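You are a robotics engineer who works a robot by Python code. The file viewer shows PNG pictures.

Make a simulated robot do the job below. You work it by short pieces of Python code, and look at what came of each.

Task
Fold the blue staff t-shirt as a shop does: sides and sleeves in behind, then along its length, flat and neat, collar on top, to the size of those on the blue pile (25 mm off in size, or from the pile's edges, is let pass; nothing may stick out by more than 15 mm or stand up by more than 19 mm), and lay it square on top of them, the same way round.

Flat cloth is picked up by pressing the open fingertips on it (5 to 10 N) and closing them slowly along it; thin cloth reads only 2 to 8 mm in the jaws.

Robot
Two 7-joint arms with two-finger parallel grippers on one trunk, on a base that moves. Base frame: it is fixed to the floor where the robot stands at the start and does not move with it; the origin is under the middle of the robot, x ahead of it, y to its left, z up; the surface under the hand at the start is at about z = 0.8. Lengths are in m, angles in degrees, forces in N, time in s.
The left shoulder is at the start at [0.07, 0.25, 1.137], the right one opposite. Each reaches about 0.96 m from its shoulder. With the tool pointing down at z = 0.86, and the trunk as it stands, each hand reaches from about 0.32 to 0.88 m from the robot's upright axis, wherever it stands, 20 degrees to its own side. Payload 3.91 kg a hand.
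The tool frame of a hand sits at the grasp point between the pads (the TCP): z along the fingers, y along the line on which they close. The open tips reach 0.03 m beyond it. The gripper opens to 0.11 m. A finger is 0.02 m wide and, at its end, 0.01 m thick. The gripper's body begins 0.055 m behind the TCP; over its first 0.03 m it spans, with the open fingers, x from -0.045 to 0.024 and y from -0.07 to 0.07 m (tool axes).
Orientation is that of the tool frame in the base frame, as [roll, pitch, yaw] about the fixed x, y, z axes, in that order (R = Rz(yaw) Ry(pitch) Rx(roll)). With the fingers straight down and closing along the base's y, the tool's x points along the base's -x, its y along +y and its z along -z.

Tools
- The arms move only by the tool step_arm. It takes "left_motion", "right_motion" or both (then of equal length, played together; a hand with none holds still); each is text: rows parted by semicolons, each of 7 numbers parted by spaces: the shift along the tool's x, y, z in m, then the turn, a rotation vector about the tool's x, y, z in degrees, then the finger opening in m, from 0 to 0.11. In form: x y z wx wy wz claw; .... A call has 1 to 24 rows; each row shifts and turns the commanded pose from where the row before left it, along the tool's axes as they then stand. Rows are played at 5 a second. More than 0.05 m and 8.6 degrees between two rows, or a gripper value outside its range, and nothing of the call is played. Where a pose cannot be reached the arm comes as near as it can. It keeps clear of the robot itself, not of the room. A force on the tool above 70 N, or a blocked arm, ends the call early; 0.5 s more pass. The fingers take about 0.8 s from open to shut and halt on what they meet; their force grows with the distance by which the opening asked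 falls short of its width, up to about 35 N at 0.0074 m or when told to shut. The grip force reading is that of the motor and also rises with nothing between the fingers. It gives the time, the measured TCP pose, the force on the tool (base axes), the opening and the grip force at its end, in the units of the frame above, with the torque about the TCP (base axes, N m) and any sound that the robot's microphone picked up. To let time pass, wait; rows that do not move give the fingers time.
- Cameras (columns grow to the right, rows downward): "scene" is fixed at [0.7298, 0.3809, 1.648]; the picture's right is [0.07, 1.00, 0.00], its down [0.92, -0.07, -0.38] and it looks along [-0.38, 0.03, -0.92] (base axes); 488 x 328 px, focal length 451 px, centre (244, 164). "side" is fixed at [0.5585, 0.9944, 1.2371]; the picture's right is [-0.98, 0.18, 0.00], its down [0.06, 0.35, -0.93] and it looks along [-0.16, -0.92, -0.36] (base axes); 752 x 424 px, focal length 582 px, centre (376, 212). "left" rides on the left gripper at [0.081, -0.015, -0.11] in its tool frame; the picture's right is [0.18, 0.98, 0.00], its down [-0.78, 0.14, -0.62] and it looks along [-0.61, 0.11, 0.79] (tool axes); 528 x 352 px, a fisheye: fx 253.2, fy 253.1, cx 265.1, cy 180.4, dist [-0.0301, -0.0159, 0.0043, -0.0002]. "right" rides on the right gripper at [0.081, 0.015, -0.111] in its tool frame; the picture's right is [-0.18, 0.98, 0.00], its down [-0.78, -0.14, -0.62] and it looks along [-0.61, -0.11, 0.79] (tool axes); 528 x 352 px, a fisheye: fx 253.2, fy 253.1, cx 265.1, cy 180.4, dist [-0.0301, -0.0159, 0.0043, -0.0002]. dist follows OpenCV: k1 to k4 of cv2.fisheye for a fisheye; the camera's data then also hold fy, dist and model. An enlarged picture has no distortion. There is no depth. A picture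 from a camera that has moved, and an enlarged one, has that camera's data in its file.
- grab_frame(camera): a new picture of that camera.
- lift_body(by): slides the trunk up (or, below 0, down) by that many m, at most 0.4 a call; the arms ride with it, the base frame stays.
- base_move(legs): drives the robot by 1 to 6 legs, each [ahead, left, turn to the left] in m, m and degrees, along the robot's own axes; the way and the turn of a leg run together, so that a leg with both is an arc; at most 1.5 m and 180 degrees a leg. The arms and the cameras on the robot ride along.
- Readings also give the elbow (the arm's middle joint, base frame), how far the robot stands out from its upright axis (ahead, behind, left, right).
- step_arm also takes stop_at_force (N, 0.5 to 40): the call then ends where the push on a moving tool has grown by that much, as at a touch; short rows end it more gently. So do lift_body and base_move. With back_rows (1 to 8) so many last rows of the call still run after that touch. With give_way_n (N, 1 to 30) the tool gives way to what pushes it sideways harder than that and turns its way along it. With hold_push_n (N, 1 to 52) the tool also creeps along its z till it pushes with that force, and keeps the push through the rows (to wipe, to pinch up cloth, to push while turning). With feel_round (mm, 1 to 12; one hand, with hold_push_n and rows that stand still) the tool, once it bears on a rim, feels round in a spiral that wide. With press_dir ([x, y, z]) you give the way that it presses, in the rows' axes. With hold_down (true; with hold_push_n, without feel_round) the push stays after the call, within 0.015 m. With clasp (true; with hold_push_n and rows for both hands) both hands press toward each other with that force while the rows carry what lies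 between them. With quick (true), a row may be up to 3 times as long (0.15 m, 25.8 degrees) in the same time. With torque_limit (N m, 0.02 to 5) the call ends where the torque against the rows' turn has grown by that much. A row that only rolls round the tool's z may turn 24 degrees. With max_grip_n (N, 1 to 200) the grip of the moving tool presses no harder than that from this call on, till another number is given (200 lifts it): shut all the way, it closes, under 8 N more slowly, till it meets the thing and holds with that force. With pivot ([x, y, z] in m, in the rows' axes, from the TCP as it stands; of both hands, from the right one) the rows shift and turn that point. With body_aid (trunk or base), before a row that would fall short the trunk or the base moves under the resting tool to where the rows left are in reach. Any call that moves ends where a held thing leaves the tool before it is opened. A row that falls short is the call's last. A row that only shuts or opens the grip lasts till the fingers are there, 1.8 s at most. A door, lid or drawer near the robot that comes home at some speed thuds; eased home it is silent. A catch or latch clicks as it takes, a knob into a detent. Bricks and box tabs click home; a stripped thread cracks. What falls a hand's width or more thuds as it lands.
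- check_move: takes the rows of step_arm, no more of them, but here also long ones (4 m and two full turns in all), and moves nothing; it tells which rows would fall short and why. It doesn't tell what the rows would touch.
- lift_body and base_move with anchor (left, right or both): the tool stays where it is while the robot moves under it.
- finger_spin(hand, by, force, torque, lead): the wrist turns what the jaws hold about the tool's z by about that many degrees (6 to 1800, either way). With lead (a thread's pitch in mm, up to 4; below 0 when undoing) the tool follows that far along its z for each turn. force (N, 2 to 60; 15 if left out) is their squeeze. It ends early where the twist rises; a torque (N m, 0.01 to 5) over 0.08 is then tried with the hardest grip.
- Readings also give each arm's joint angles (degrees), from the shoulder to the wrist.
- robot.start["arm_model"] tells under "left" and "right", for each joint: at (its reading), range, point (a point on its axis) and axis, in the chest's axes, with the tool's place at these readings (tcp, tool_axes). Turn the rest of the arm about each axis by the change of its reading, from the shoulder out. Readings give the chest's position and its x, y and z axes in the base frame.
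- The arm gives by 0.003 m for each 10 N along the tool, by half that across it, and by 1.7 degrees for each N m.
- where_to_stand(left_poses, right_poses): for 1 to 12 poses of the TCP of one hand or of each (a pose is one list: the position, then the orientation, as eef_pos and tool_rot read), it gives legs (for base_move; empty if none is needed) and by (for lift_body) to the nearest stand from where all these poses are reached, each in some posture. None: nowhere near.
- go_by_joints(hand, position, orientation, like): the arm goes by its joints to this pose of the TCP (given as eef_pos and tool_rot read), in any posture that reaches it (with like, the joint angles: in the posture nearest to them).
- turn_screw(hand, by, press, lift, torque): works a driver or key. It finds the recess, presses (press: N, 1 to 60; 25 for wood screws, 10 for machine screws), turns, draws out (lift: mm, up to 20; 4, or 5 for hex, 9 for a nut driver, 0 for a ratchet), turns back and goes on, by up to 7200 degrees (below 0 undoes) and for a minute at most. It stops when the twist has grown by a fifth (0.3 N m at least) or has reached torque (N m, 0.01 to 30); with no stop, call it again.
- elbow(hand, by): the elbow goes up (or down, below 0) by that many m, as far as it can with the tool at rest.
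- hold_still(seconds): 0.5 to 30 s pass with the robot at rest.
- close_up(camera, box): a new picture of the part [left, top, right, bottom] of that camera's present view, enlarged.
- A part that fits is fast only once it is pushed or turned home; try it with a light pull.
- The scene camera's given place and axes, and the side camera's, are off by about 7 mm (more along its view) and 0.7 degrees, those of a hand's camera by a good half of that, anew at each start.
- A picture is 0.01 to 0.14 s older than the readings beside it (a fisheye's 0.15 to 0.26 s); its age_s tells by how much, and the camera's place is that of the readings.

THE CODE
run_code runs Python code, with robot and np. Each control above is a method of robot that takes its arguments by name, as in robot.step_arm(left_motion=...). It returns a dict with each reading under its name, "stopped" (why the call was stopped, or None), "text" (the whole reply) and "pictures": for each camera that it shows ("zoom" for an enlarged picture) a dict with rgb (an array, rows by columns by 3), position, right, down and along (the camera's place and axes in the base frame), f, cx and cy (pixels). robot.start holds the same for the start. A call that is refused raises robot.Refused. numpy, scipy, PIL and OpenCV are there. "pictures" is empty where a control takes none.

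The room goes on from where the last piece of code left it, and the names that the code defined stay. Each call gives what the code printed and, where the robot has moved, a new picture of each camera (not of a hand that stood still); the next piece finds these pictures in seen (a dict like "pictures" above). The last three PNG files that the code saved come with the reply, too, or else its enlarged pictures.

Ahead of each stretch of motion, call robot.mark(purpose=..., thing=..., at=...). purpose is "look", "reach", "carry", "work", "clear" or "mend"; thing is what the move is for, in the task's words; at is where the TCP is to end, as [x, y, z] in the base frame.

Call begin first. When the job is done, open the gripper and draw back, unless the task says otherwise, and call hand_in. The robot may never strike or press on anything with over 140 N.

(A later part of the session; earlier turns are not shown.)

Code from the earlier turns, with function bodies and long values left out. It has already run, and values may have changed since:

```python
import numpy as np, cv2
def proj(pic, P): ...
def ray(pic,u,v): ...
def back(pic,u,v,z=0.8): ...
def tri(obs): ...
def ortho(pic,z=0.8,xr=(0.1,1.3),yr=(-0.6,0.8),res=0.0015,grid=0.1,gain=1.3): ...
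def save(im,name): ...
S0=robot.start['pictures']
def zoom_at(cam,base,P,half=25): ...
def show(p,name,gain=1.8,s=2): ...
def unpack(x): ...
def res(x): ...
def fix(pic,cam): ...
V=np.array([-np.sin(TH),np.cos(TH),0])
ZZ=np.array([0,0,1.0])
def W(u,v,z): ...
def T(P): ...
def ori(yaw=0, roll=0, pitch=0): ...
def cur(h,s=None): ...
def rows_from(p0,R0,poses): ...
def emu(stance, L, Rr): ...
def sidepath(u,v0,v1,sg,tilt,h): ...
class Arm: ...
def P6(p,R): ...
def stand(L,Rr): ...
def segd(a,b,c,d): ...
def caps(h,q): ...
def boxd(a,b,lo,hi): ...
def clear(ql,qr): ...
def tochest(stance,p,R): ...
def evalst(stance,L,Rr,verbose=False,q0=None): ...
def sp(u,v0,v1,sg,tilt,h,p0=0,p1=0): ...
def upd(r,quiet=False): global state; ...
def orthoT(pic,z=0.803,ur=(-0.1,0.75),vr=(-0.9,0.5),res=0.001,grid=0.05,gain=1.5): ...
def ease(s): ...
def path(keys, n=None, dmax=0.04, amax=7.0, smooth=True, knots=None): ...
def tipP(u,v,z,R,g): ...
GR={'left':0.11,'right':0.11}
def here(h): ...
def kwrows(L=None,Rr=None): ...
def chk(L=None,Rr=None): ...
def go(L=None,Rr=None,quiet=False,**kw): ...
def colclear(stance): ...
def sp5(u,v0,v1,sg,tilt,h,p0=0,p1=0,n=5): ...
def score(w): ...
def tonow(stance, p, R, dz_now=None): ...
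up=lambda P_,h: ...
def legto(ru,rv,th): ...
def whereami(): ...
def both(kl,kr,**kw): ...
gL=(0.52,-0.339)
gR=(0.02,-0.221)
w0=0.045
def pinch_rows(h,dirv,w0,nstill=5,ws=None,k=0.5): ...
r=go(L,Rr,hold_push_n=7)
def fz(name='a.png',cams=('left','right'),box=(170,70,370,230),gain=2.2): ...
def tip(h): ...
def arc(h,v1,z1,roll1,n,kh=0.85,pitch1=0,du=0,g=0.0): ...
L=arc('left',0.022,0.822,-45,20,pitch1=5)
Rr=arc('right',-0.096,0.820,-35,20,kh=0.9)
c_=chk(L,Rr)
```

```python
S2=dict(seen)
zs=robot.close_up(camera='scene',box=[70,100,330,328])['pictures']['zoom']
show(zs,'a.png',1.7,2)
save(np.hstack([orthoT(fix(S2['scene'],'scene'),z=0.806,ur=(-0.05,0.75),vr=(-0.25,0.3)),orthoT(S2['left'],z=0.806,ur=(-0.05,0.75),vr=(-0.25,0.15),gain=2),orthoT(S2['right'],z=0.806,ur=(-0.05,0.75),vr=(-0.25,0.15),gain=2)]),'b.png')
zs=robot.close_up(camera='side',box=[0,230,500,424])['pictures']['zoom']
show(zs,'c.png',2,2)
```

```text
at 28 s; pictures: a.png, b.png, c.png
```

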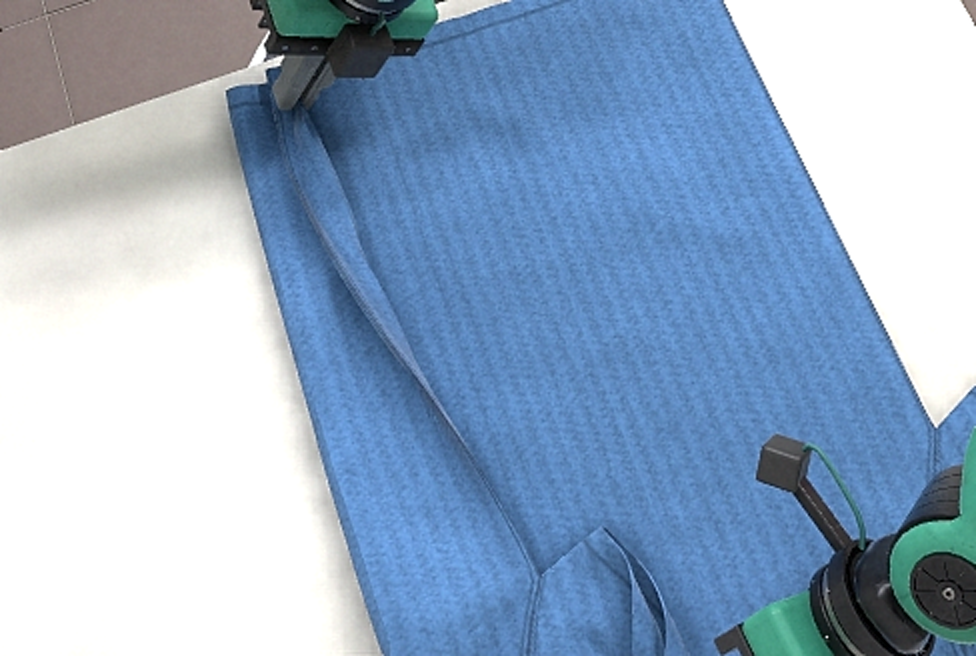

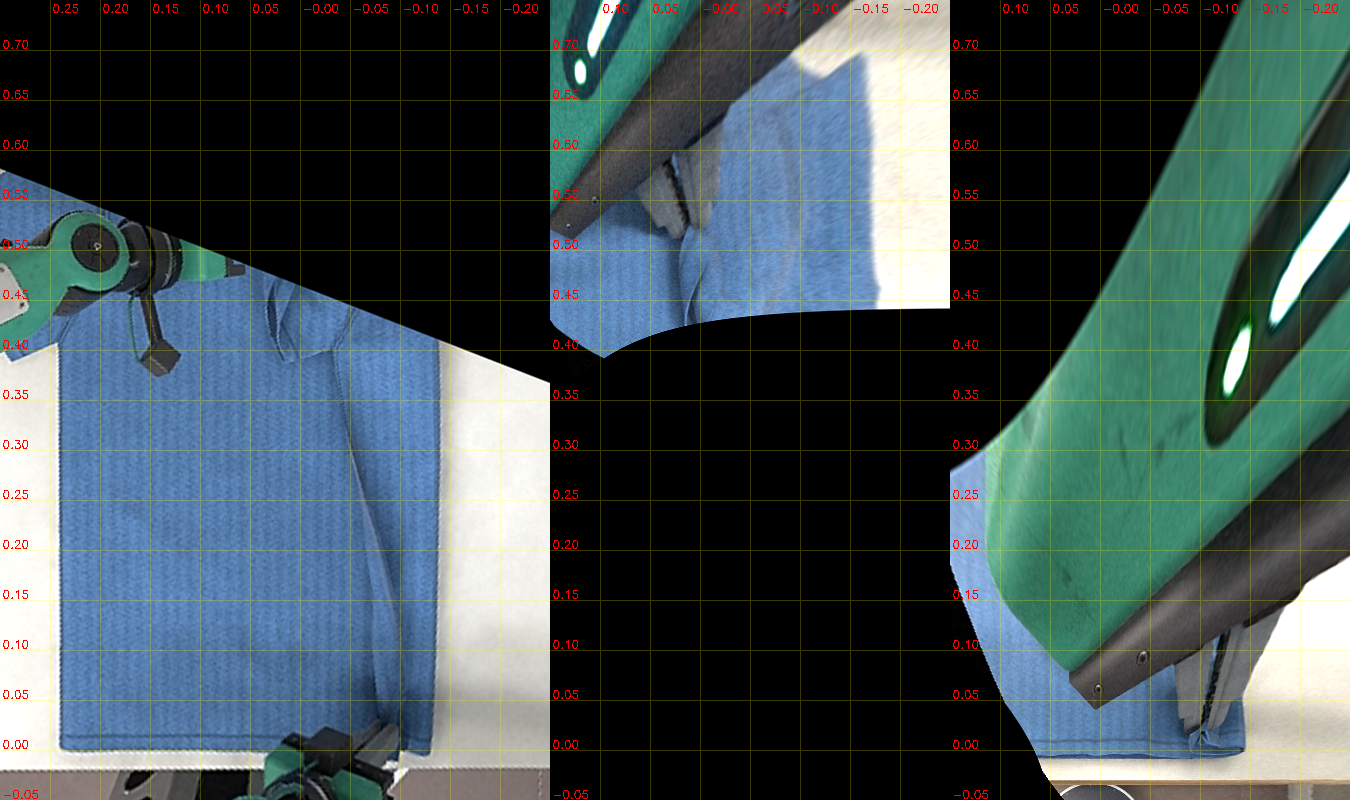

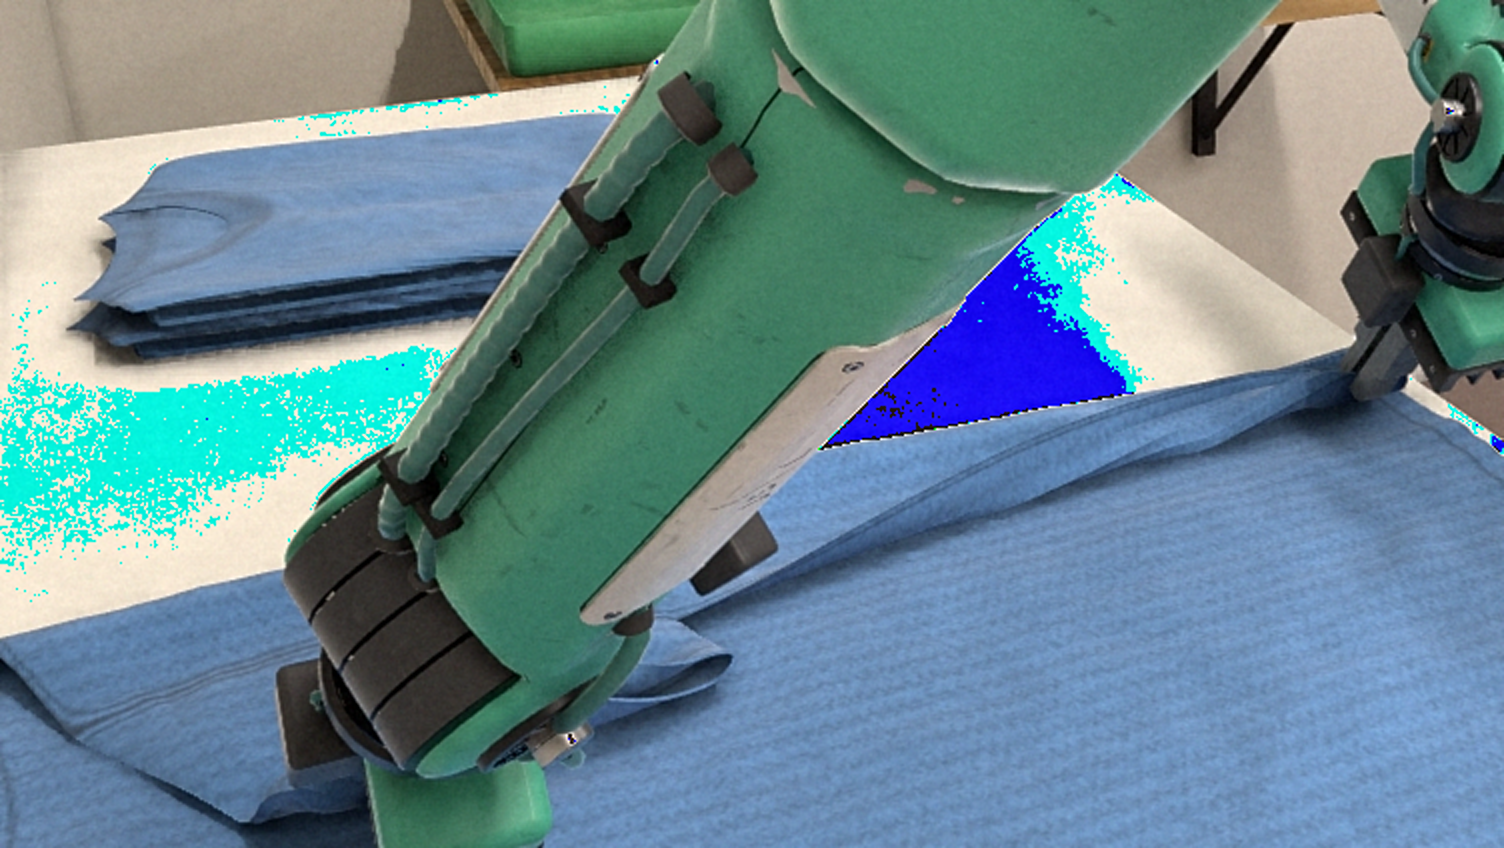

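```python
def show(p,name,gain=1.8,s=2):
    im=cv2.resize(np.clip(p['rgb']*float(gain),0,255).astype(np.uint8),None,fx=s,fy=s,interpolation=cv2.INTER_CUBIC)
    save(im,name)
def release(h,dirv,tilt,w=0.05,n=5,back=0.0):
    p,R=cur(h); t=np.radians(tilt); out=[]
    for s in np.arange(1,n+1)/n:
        out.append((p+(w*s/2)*(np.cos(t)*dirv+np.sin(t)*ZZ)-back*s*dirv,R,w*s))
    return out
L=release('left',V,45); Rr=release('right',V,35,back=0.005)
c_=chk(L,Rr)
robot.mark(purpose='clear',thing='blue staff t-shirt, right side',at=list(L[-1][0]))
go(L,Rr); fz(box=(150,50,390,240))
show(robot.close_up(camera='scene',box=[70,100,330,328])['pictures']['zoom'],'b.png',1.7,2)
```

```text
every row is in reach
t 29.4 stopped None
  left tip uvz [0.5189 0.0424 0.838 ] F [-0.4, 0.3, -0.4] w 0.0497 gf 0.1 q [-32.5, 71.0, -11.7, 85.8, 150.8, -19.7, -14.1]
  right tip uvz [ 0.0208 -0.0796  0.8318] F [-0.3, 0.4, -0.3] w 0.0505 gf 0.1 q [44.8, -15.9, -125.3, 92.4, 34.5, -110.5, 71.6]
at 29 s; pictures: scene, right, left, side, a.png, b.png
```

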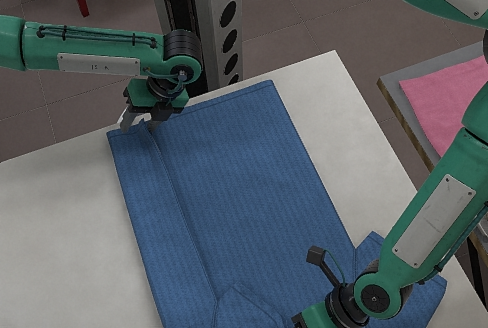

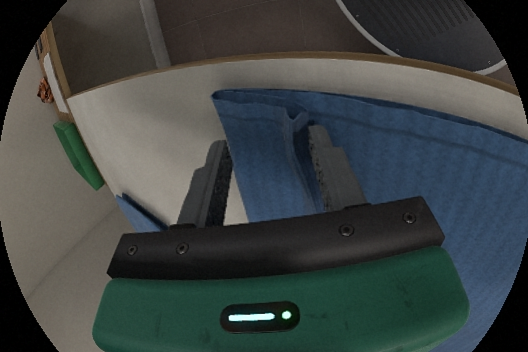

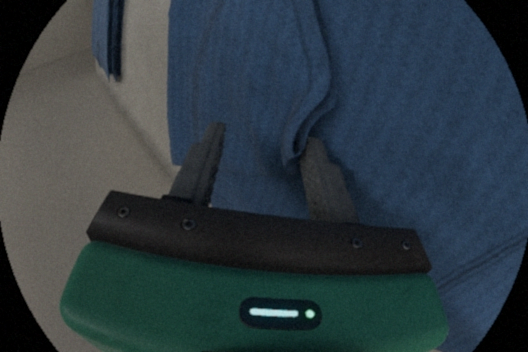

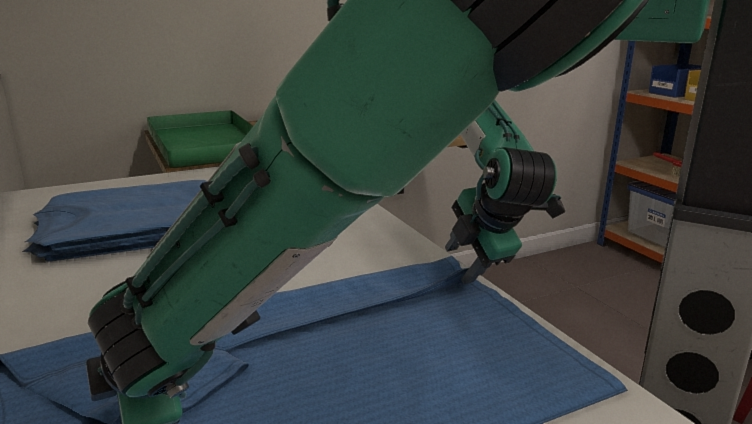

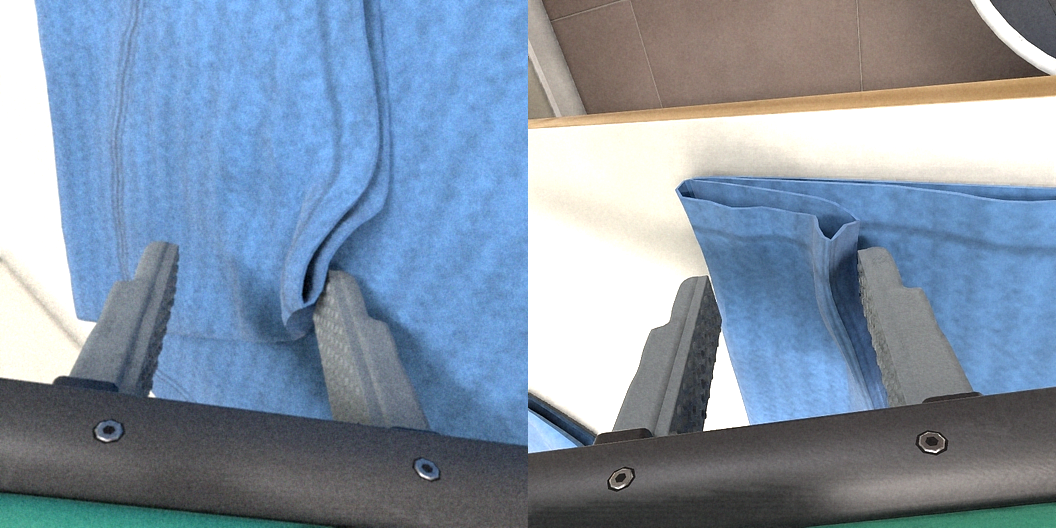

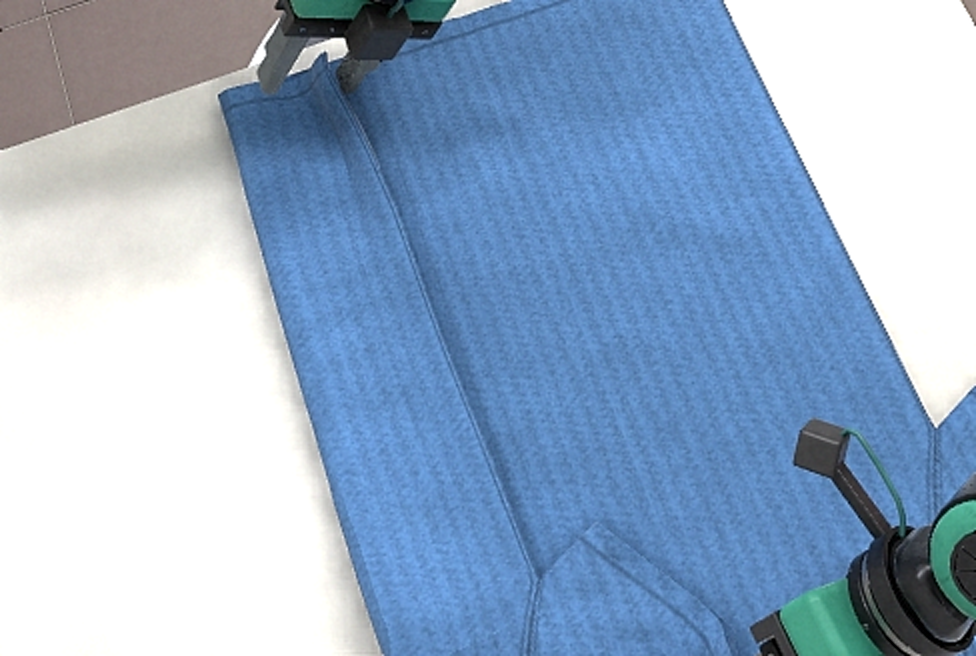

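```python
print(whereami(),tip('left'),tip('right'),GR)
SB=(-0.15,0.21,-55.1,0.25)
def rode(stance,u,v,z,R,g):
    p,R2,_=tipP(u,v,z,R,g); p,R2=tonow(stance,p,R2); return (p,R2,g)
tl=tip('left'); tr=tip('right')
kl=[here('left'),tipP(tl[0],tl[1]+0.04,tl[2]+0.018,ori(roll=-38,pitch=4),0.05),rode(SB,0.50,0.325,0.90,ori(),0.045)]
kr=[here('right'),tipP(tr[0],tr[1]+0.035,tr[2]+0.016,ori(roll=-24),0.05),rode(SB,0.03,0.21,0.875,ori(),0.045)]
L,Rr=both(kl,kr,dmax=0.03,amax=6); print(len(L))
c_=chk(L,Rr)
fL9=sp5(0.52,0.32,-0.05,1,45,0.16,0,10,9); nL9=sp5(0.02,0.20,0.07,1,35,0.06,n=9)
toN=lambda PP:[(*tonow(SB,p,R),g) for p,R,g in PP]
c_=chk(L[1::2]+toN(fL9),Rr[1::2]+toN(nL9))
```

```text
(array([-0.1942,  0.0497]), np.float64(-55.1), 0.25) [0.51894884 0.04236051 0.83800926] [ 0.02080613 -0.0795956   0.83183662] {'left': np.float64(0.05), 'right': np.float64(0.05)}
11
every row is in reach
every row is in reach
at 29 s; pictures: scene, side
```

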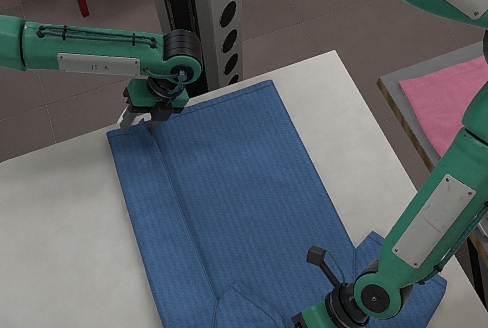

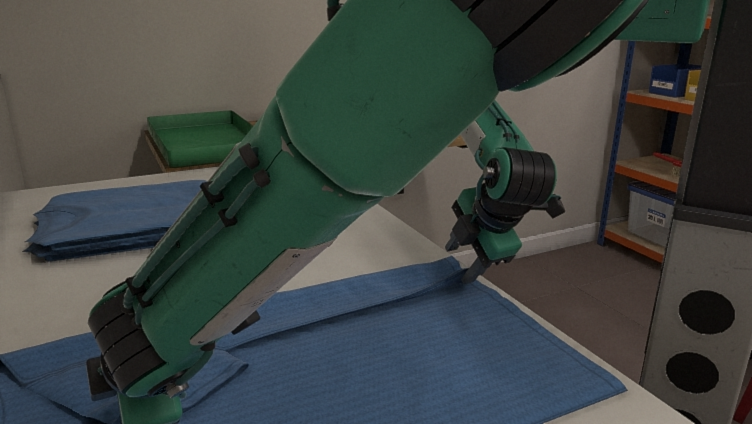

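```python
robot.mark(purpose='clear',thing='blue staff t-shirt, right side',at=list(L[-1][0]))
r=go(L,Rr); print('elbows',np.round(T(r['left_elbow']),3),np.round(T(r['right_elbow']),3))
sc=fix(r['pictures']['scene'],'scene')
save(np.hstack([orthoT(sc,z=0.806,ur=(-0.05,0.75),vr=(-0.25,0.45)),orthoT(r['pictures']['left'],z=0.806,ur=(-0.05,0.75),vr=(-0.25,0.45),gain=2)]),'b.png')
show(robot.close_up(camera='side',box=[0,230,500,424])['pictures']['zoom'],'c.png',2,2)
# things on the next table, from the two earlier left-hand pictures
show(S0['left'],'a.png',1.6,2)
```

```text
t 32.8 stopped None
  left tip uvz [0.455  0.164  0.8983] F [0.1, 0.4, -0.6] w 0.0467 gf 0.0 q [-61.6, 67.3, 28.2, 109.8, 64.9, -61.6, 65.0]
  right tip uvz [-0.0148  0.0499  0.8747] F [0.1, -0.2, 0.0] w 0.0443 gf 0.0 q [39.4, -9.8, -115.6, 107.9, 38.6, -94.7, 71.9]
elbows [0.294 0.446 1.302] [-0.146 -0.298  1.079]
Traceback (most recent call last):
  File "code31", line 4, in <module>
    sc=fix(r['pictures']['scene'],'scene')
           ~~~~~~~~~~~~~^^^^^^^^^
KeyError: 'scene'
at 33 s; pictures: scene, right, left, side
```

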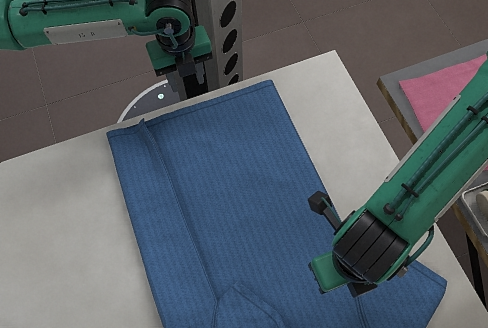

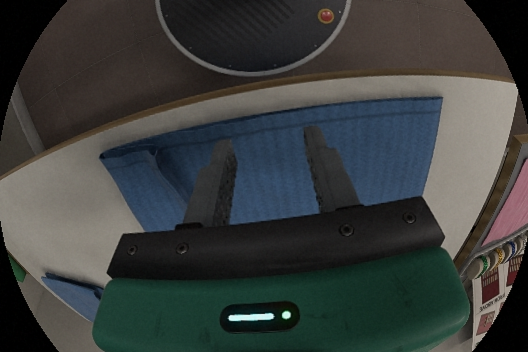

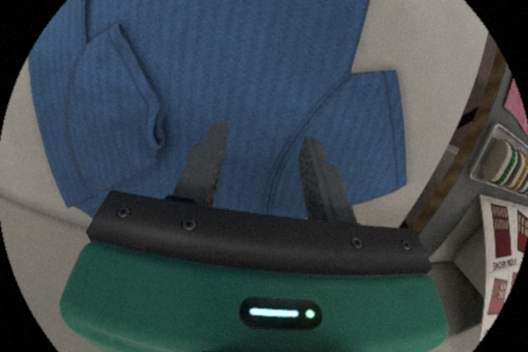

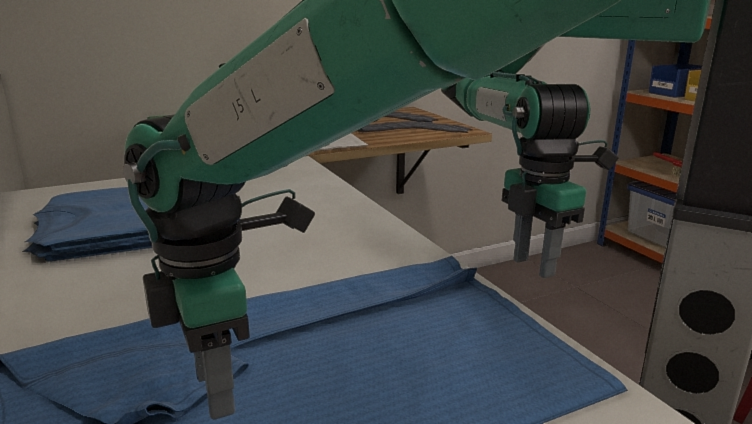

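```python
S3=dict(seen)
def zoom(cam,box): return robot.close_up(camera=cam,box=list(box))['pictures']['zoom']
def tile(ps,name,gain=2.0,h=528):
    ims=[cv2.resize(np.clip(p['rgb']*float(gain),0,255).astype(np.uint8),None,fx=h/p['rgb'].shape[0],fy=h/p['rgb'].shape[0],interpolation=cv2.INTER_CUBIC) for p in ps]
    save(np.hstack(ims),name)
z1=zoom('left',(110,70,210,170)); z2=zoom('side',(110,360,230,424))
z3=zoom('right',(105,120,205,220)); z4=zoom('side',(400,240,500,300))
tile([z1,z2],'a.png',2.2); tile([z3,z4],'b.png',2.2)
save(np.hstack([orthoT(fix(S3['scene'],'scene'),z=0.806,ur=(-0.05,0.75),vr=(-0.25,0.45)),orthoT(S3['left'],z=0.806,ur=(-0.05,0.75),vr=(-0.25,0.45),gain=2)]),'c.png')
```

```text
at 33 s; pictures: a.png, b.png, c.png
```

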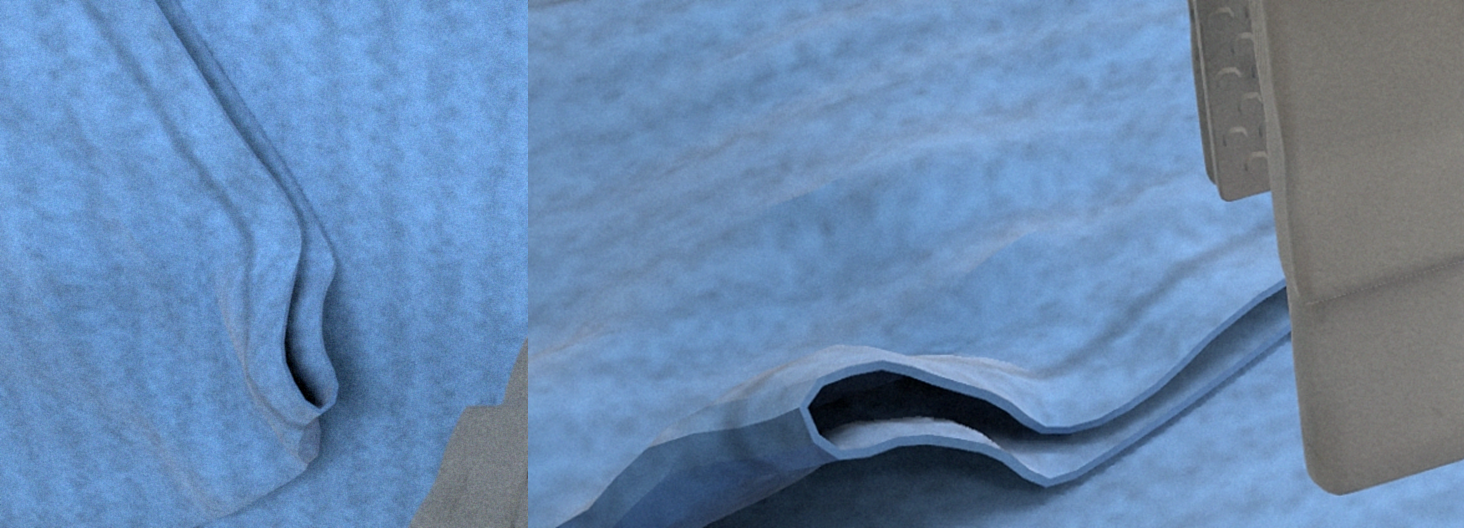

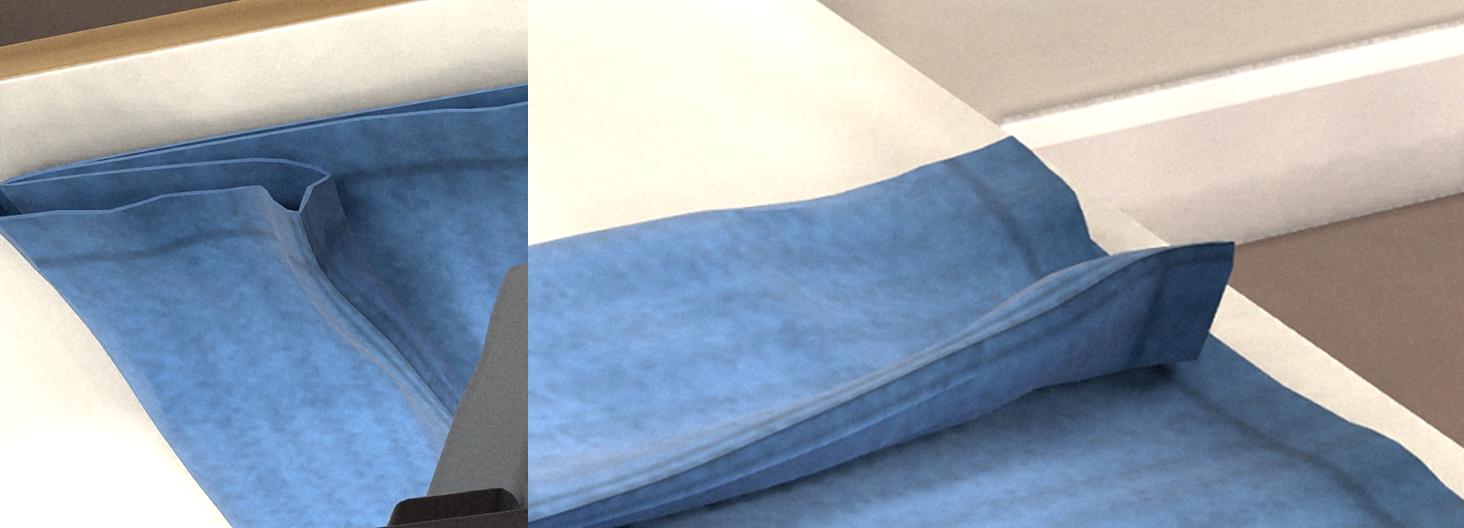

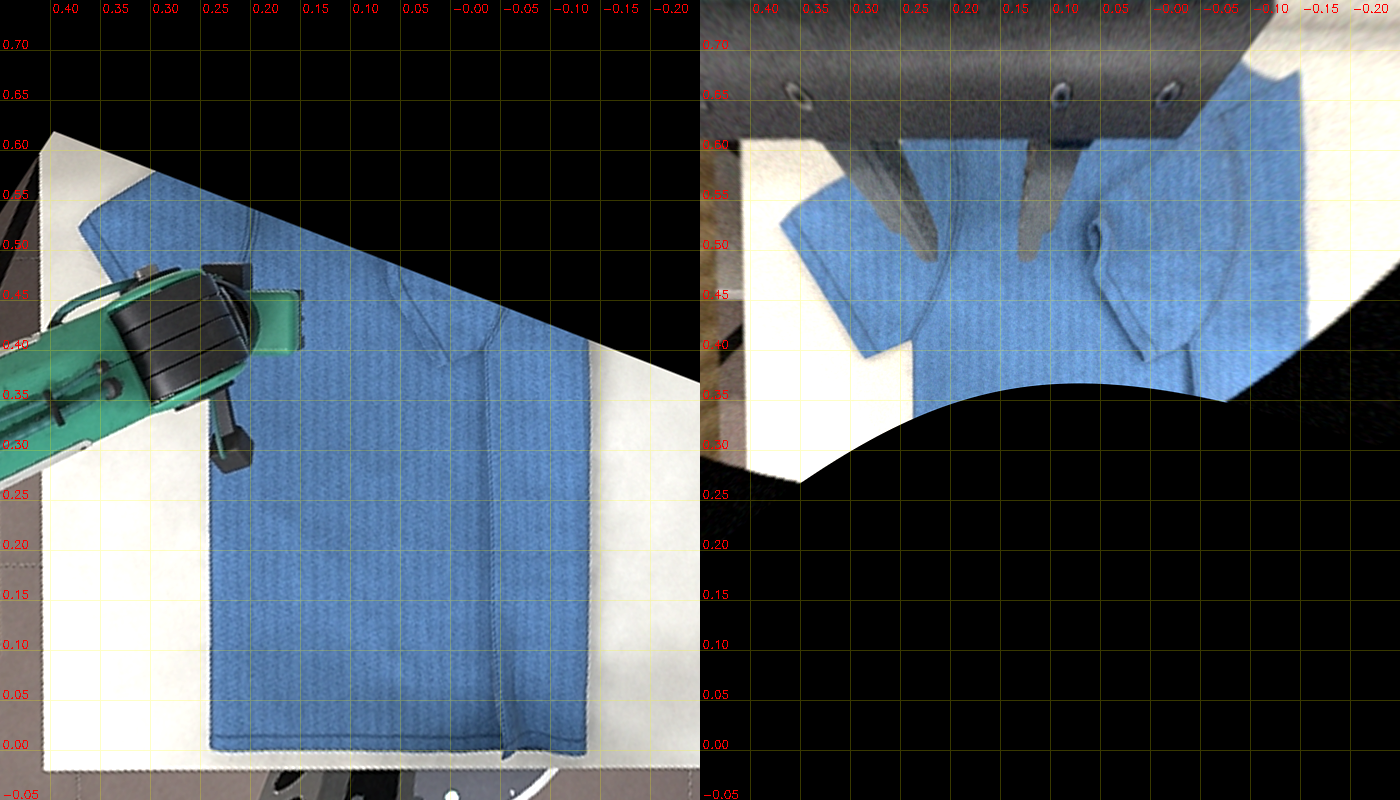

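```python
kl=[here('left'),tipP(0.515,0.03,0.865,ori(),0.0),tipP(0.52,0.008,0.825,ori(),0.0)]
kr=[here('right'),tipP(0.012,-0.065,0.862,ori(),0.0),tipP(0.015,-0.088,0.825,ori(),0.0)]
L1,R1=both(kl,kr,dmax=0.035)
kl=[L1[-1],tipP(0.522,0.02,0.8125,ori(),0),tipP(0.525,0.115,0.8105,ori(),0),tipP(0.51,0.145,0.84,ori(),0.015),rode(SB,0.50,0.325,0.89,ori(),0.04)]
kr=[R1[-1],tipP(0.015,-0.078,0.8115,ori(),0),tipP(0.015,0.0,0.8095,ori(),0),tipP(0.005,0.03,0.835,ori(),0.015),rode(SB,0.03,0.21,0.87,ori(),0.04)]
kn=[0,0.14,0.68,0.84,1]
L2=path(kl,n=15,smooth=False,knots=kn); R2=path(kr,n=15,smooth=False,knots=kn)
L=L1+L2; Rr=R1+R2; print(len(L))
c_=chk(L,Rr)
if 'every row' in c_['text']:
    robot.mark(purpose='work',thing='blue staff t-shirt, smooth the right flap',at=list(L[-1][0]))
    go(L,Rr)
    tile([zoom('left',(90,60,210,180)),zoom('side',(90,350,250,424))],'a.png',2.2); tile([zoom('right',(105,120,205,220)),zoom('side',(400,240,500,300))],'b.png',2.2)
```

```text
23
every row is in reach
t 38.6 stopped None
  left tip uvz [0.4546 0.1644 0.892 ] F [0.1, 0.2, -0.1] w 0.0405 gf 0.1 q [-55.0, 63.0, 25.6, 108.9, 62.8, -66.2, 61.9]
  right tip uvz [-0.0155  0.0498  0.8698] F [-0.1, -0.1, 0.1] w 0.0402 gf 0.1 q [38.3, -9.4, -115.2, 107.1, 38.2, -95.1, 70.7]
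at 39 s; pictures: scene, right, left, side, a.png, b.png
```

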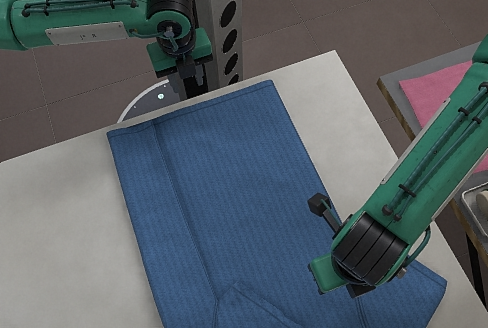

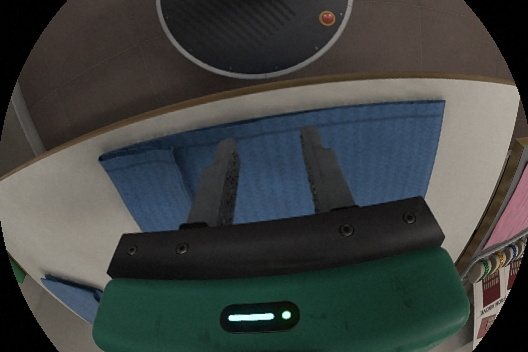

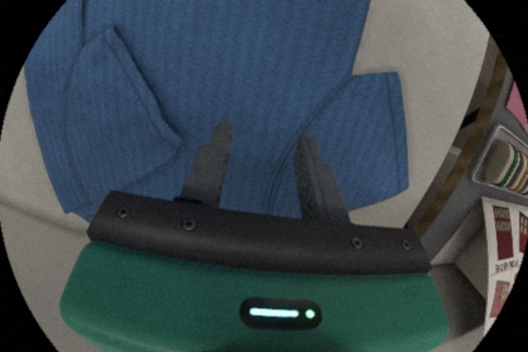

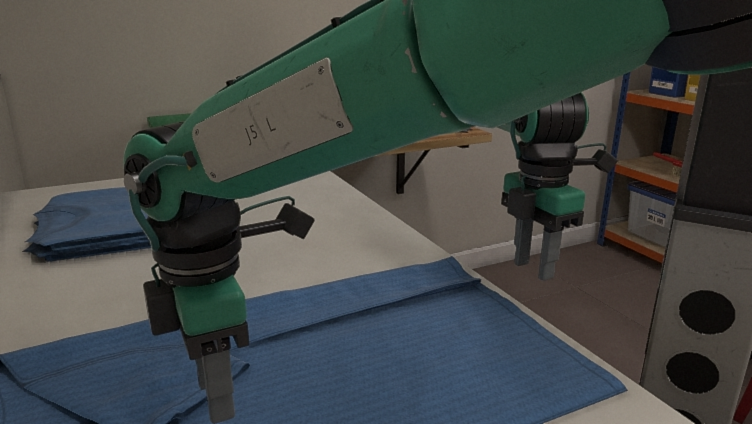

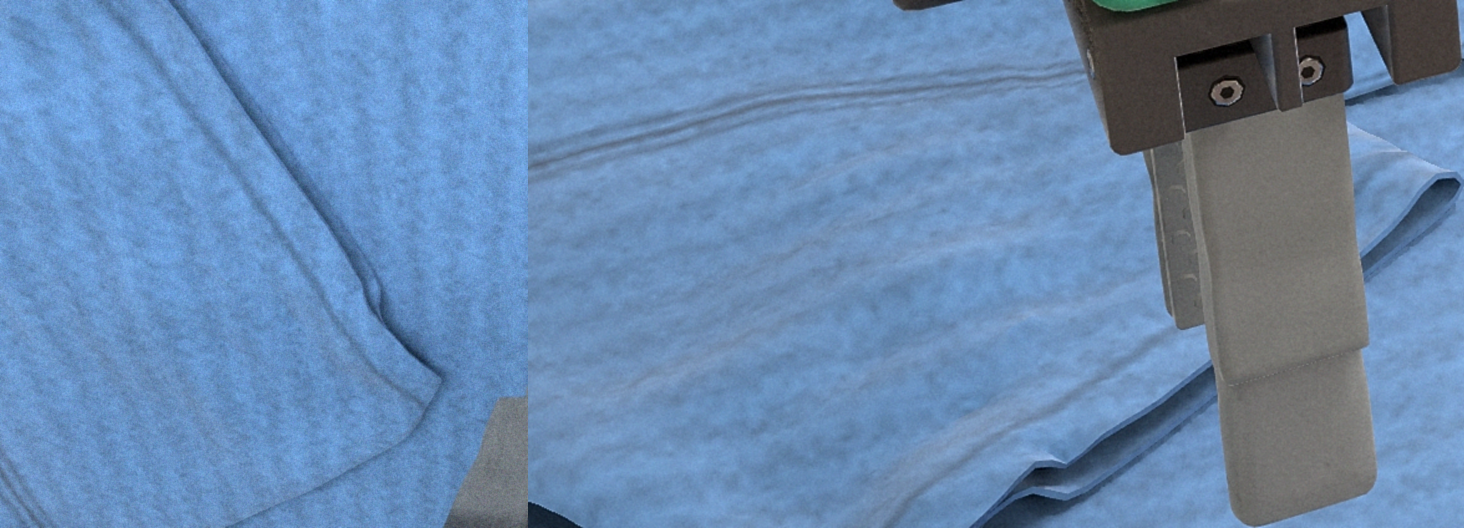

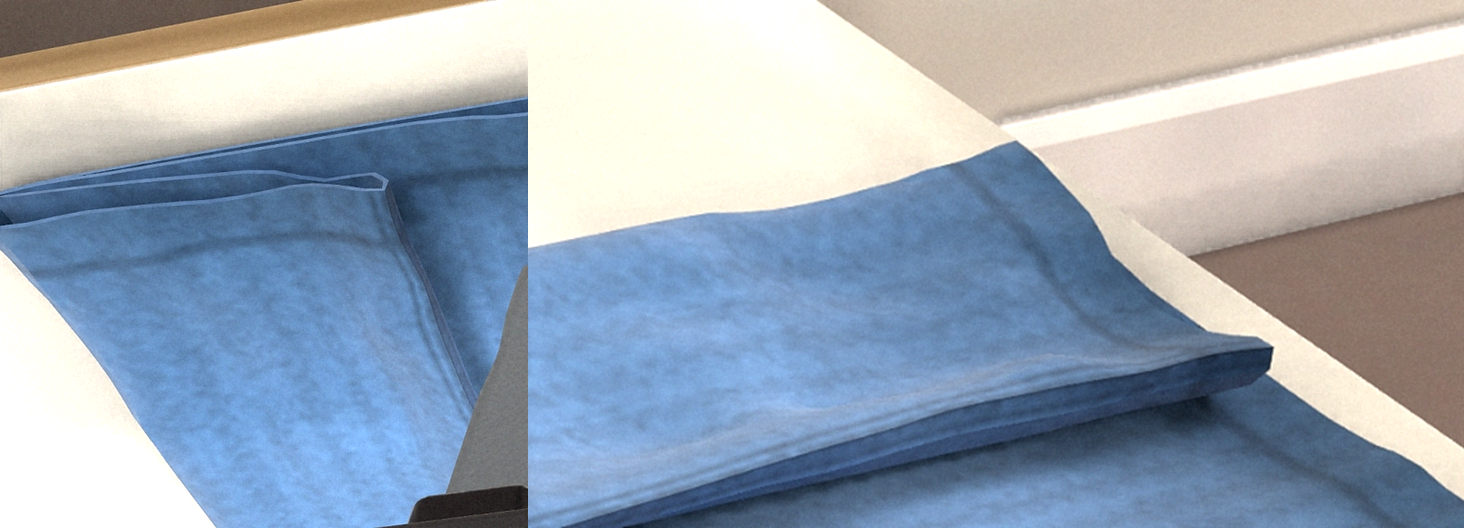

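```python
robot.mark(purpose='reach',thing='blue staff t-shirt, left sleeve and hem corner',at=list(W(0.52,0.33,0.83)))
leg=legto(*SB[:3]); print(leg)
r=upd(robot.base_move(legs=[leg])); print(whereami(),'elbows',np.round(T(r['left_elbow']),3),np.round(T(r['right_elbow']),3))
S4={c:robot.grab_frame(camera=c)['pictures'][c] for c in('left','right','scene')}
save(np.vstack([orthoT(S4['left'],ur=(0.35,0.72),vr=(-0.2,0.45),res=0.0006,gain=2),orthoT(S4['right'],ur=(-0.05,0.2),vr=(-0.2,0.45),res=0.0006,gain=2)]),'a.png')
print('stool leg',np.round(T(back(fix(S0['scene'],'scene'),84,16,0)),2),np.round(T(back(fix(S0['scene'],'scene'),165,28,0)),2))
```

```text
[-0.10618609510869438, 0.12792352604600005, 0.0]
t 40.7 stopped None
  left tip uvz [0.4987 0.3222 0.8922] F [0.2, 0.0, -0.1] w 0.0405 gf 0.0 q [-55.0, 63.0, 25.6, 109.0, 62.8, -66.3, 61.9]
  right tip uvz [0.0288 0.2084 0.8701] F [-0.1, -0.2, 0.0] w 0.0402 gf 0.0 q [38.3, -9.4, -115.2, 107.1, 38.2, -95.0, 70.7]
(array([-0.1439,  0.2103]), np.float64(-55.5), 0.25) elbows [0.322 0.608 1.272] [-0.108 -0.137  1.074]
stool leg [-1.12 -0.19  0.  ] [-0.91  0.14  0.  ]
at 41 s; pictures: scene, right, left, side, a.png
```

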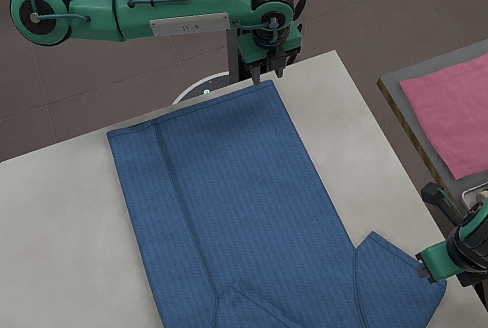

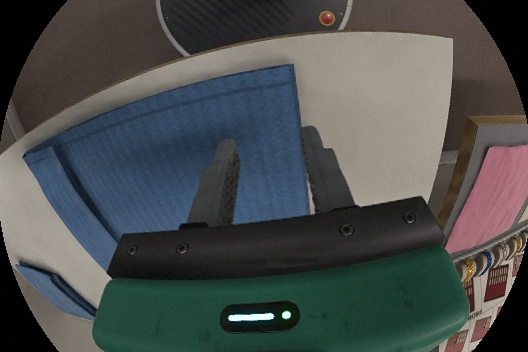

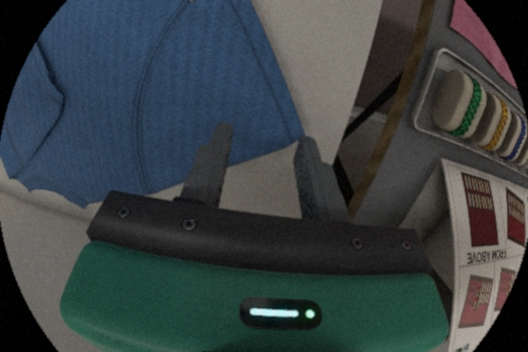

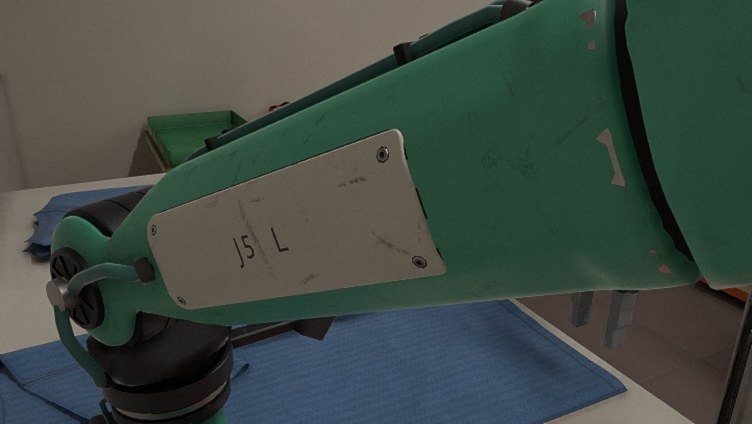

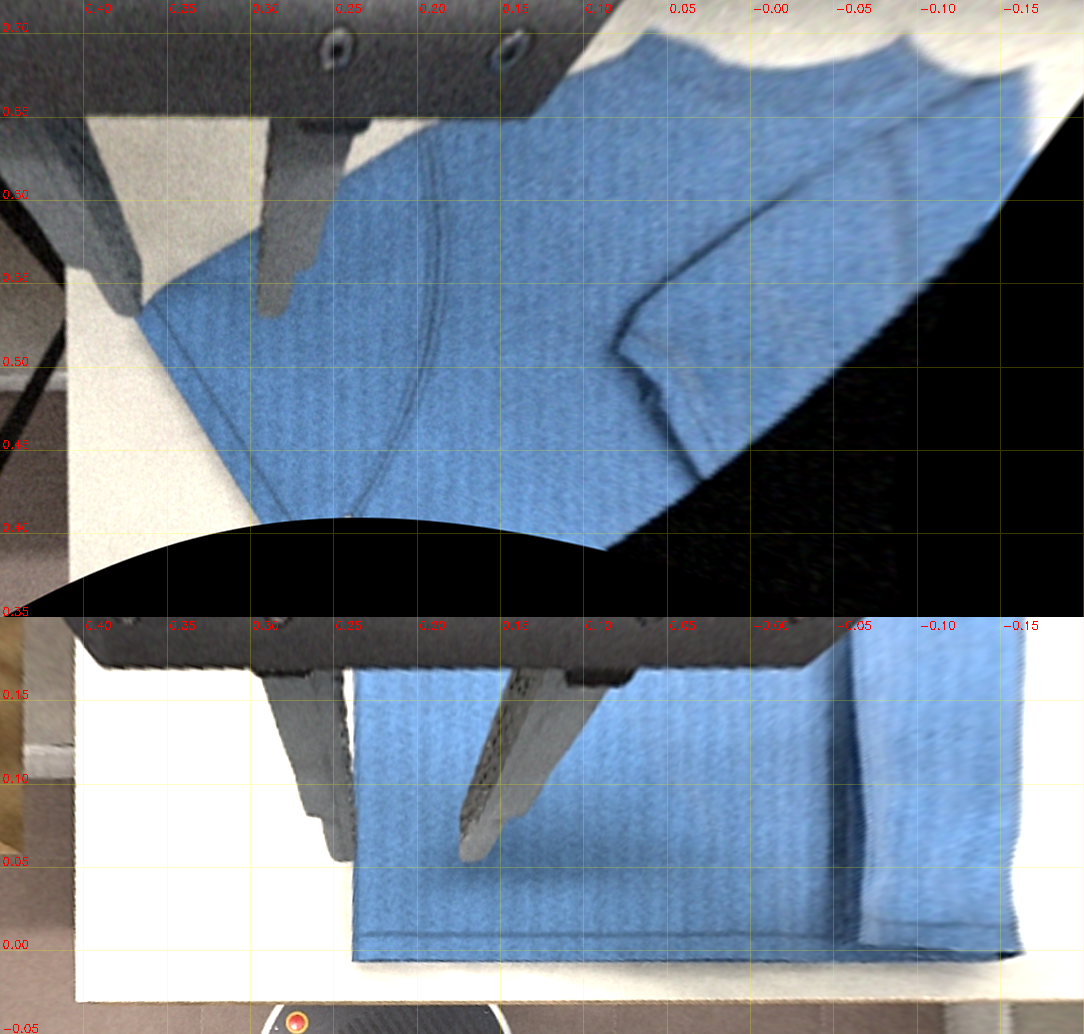

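```python
w0=0.04
L,Rr=both([here('left'),tipP(0.52,0.326,0.84,ori(),w0),tipP(0.522,0.326,0.811,ori(),w0)],[here('right'),tipP(0.02,0.206,0.835,ori(),w0),tipP(0.019,0.206,0.810,ori(),w0)],dmax=0.022)
print(len(L)); c_=chk(L,Rr)
assert 'every row' in c_['text']
go(L,Rr)
def pinch_rows(h,dirv,w0,nstill=4,k=0.56,wend=0.0035):
    p,R=cur(h); ws=list(np.arange(w0-0.005,0.0099,-0.005))+[0.0]
    out=[(p,R,w0)]*nstill
    for w in ws: out.append((p+dirv*k*(w0-max(w,wend)),R,w))
    return out+[out[-1]]*3
L=pinch_rows('left',-V,w0); Rr=pinch_rows('right',-V,w0)
r=go(L,Rr,hold_push_n=7); fz()
```

```text
6
every row is in reach
t 43.0 stopped None
  left tip uvz [0.524  0.3268 0.8101] F [0.0, 0.4, 0.1] w 0.0405 gf 0.2 q [-37.7, 59.0, 8.5, 94.8, 59.2, -62.2, 55.2]
  right tip uvz [0.0205 0.2062 0.81  ] F [0.0, 0.0, 0.1] w 0.0402 gf 0.0 q [35.6, -7.4, -118.8, 100.6, 34.1, -87.9, 68.5]
t 46.2 stopped None
  left tip uvz [0.525  0.3076 0.8036] F [-1.4, 2.3, 7.1] w 0.0038 gf 34.8 q [-32.8, 58.1, 4.9, 93.7, 57.7, -63.2, 55.9]
  right tip uvz [0.0202 0.1864 0.8008] F [0.8, 0.9, 7.4] w 0.0038 gf 35.1 q [36.6, -5.1, -118.6, 100.8, 33.7, -86.0, 66.9]
at 46 s; pictures: scene, right, left, side, a.png
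```

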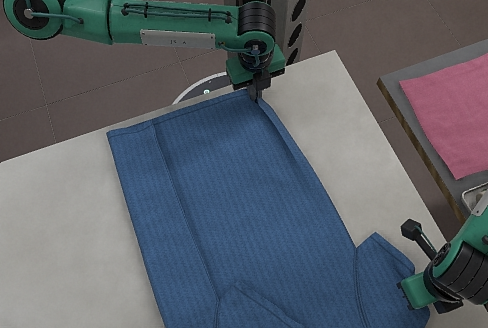

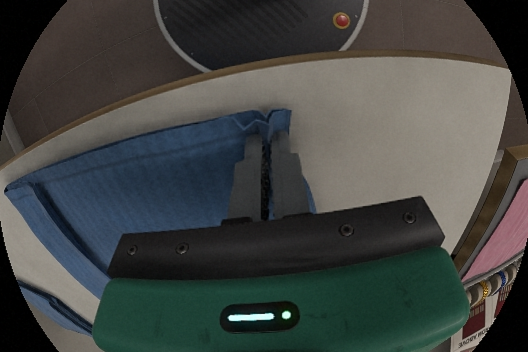

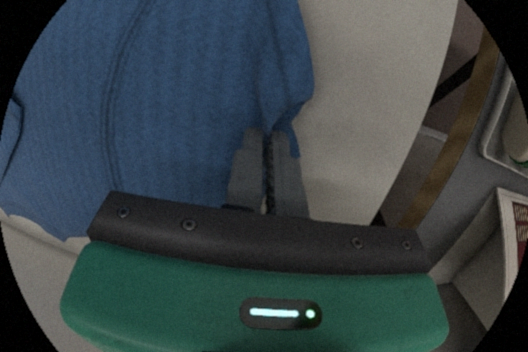

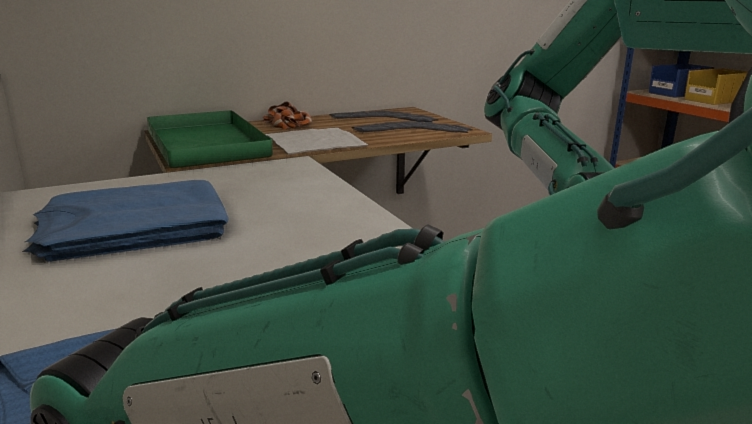

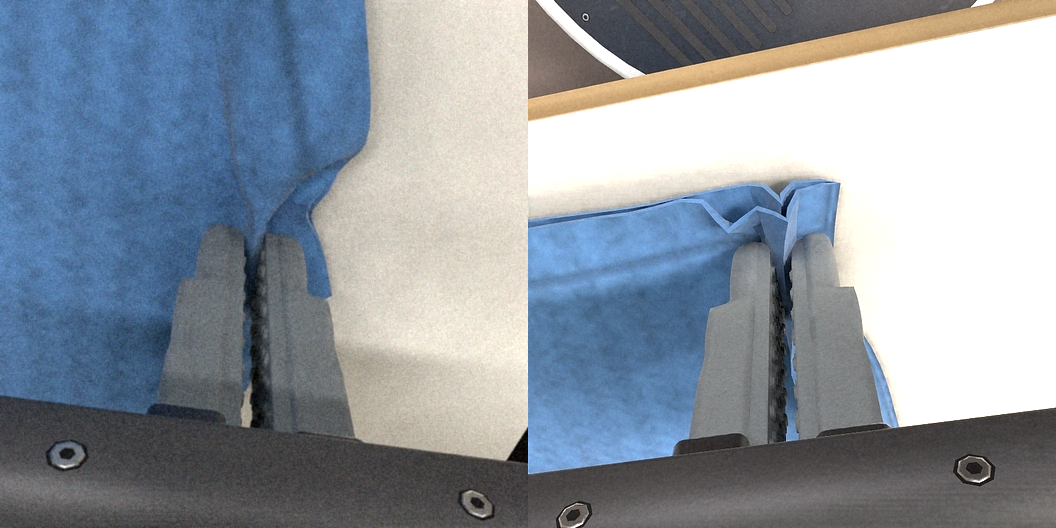

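```python
L=arc('left',-0.048,0.826,45,20,pitch1=10); Rr=arc('right',0.089,0.818,38,20,kh=0.9)
c_=chk(L,Rr)
ext_l=[tipP(0.524,-0.068,0.843,ori(roll=45,pitch=10),0.05),tipP(0.524,-0.14,0.82,ori(roll=5,pitch=10),0.05)]
ext_r=[tipP(0.02,0.07,0.833,ori(roll=38),0.05),tipP(0.02,-0.02,0.815,ori(roll=0),0.05)]
c2=chk(L+ext_l,Rr+ext_r)
if 'every row' in c_['text']:
    robot.mark(purpose='work',thing='blue staff t-shirt, fold left side and sleeve in',at=list(L[-1][0]))
    r=go(L,Rr); fz()
    S5={c:robot.grab_frame(camera=c)['pictures'][c] for c in('left','right','scene','side')}
    save(np.hstack([orthoT(fix(S5['scene'],'scene'),z=0.808,ur=(-0.05,0.75),vr=(-0.2,0.2)),orthoT(fix(S5['side'],'side'),z=0.806,ur=(-0.05,0.75),vr=(-0.2,0.2),gain=2),orthoT(S5['left'],z=0.812,ur=(-0.05,0.75),vr=(-0.2,0.2),gain=2)]),'b.png')
```

```text
every row is in reach
every row is in reach
t 50.7 stopped None
  left tip uvz [ 0.5252 -0.0497  0.8225] F [-0.4, -0.4, -0.1] w 0.0038 gf 34.1 q [52.3, 18.3, -73.3, 33.9, 43.0, -102.7, 70.7]
  right tip uvz [0.0199 0.0872 0.815 ] F [0.2, -0.6, 0.6] w 0.0038 gf 35.0 q [42.3, 19.6, -104.2, 101.6, 73.2, -54.0, 24.1]
at 51 s; pictures: scene, right, left, side, a.png, b.png
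```

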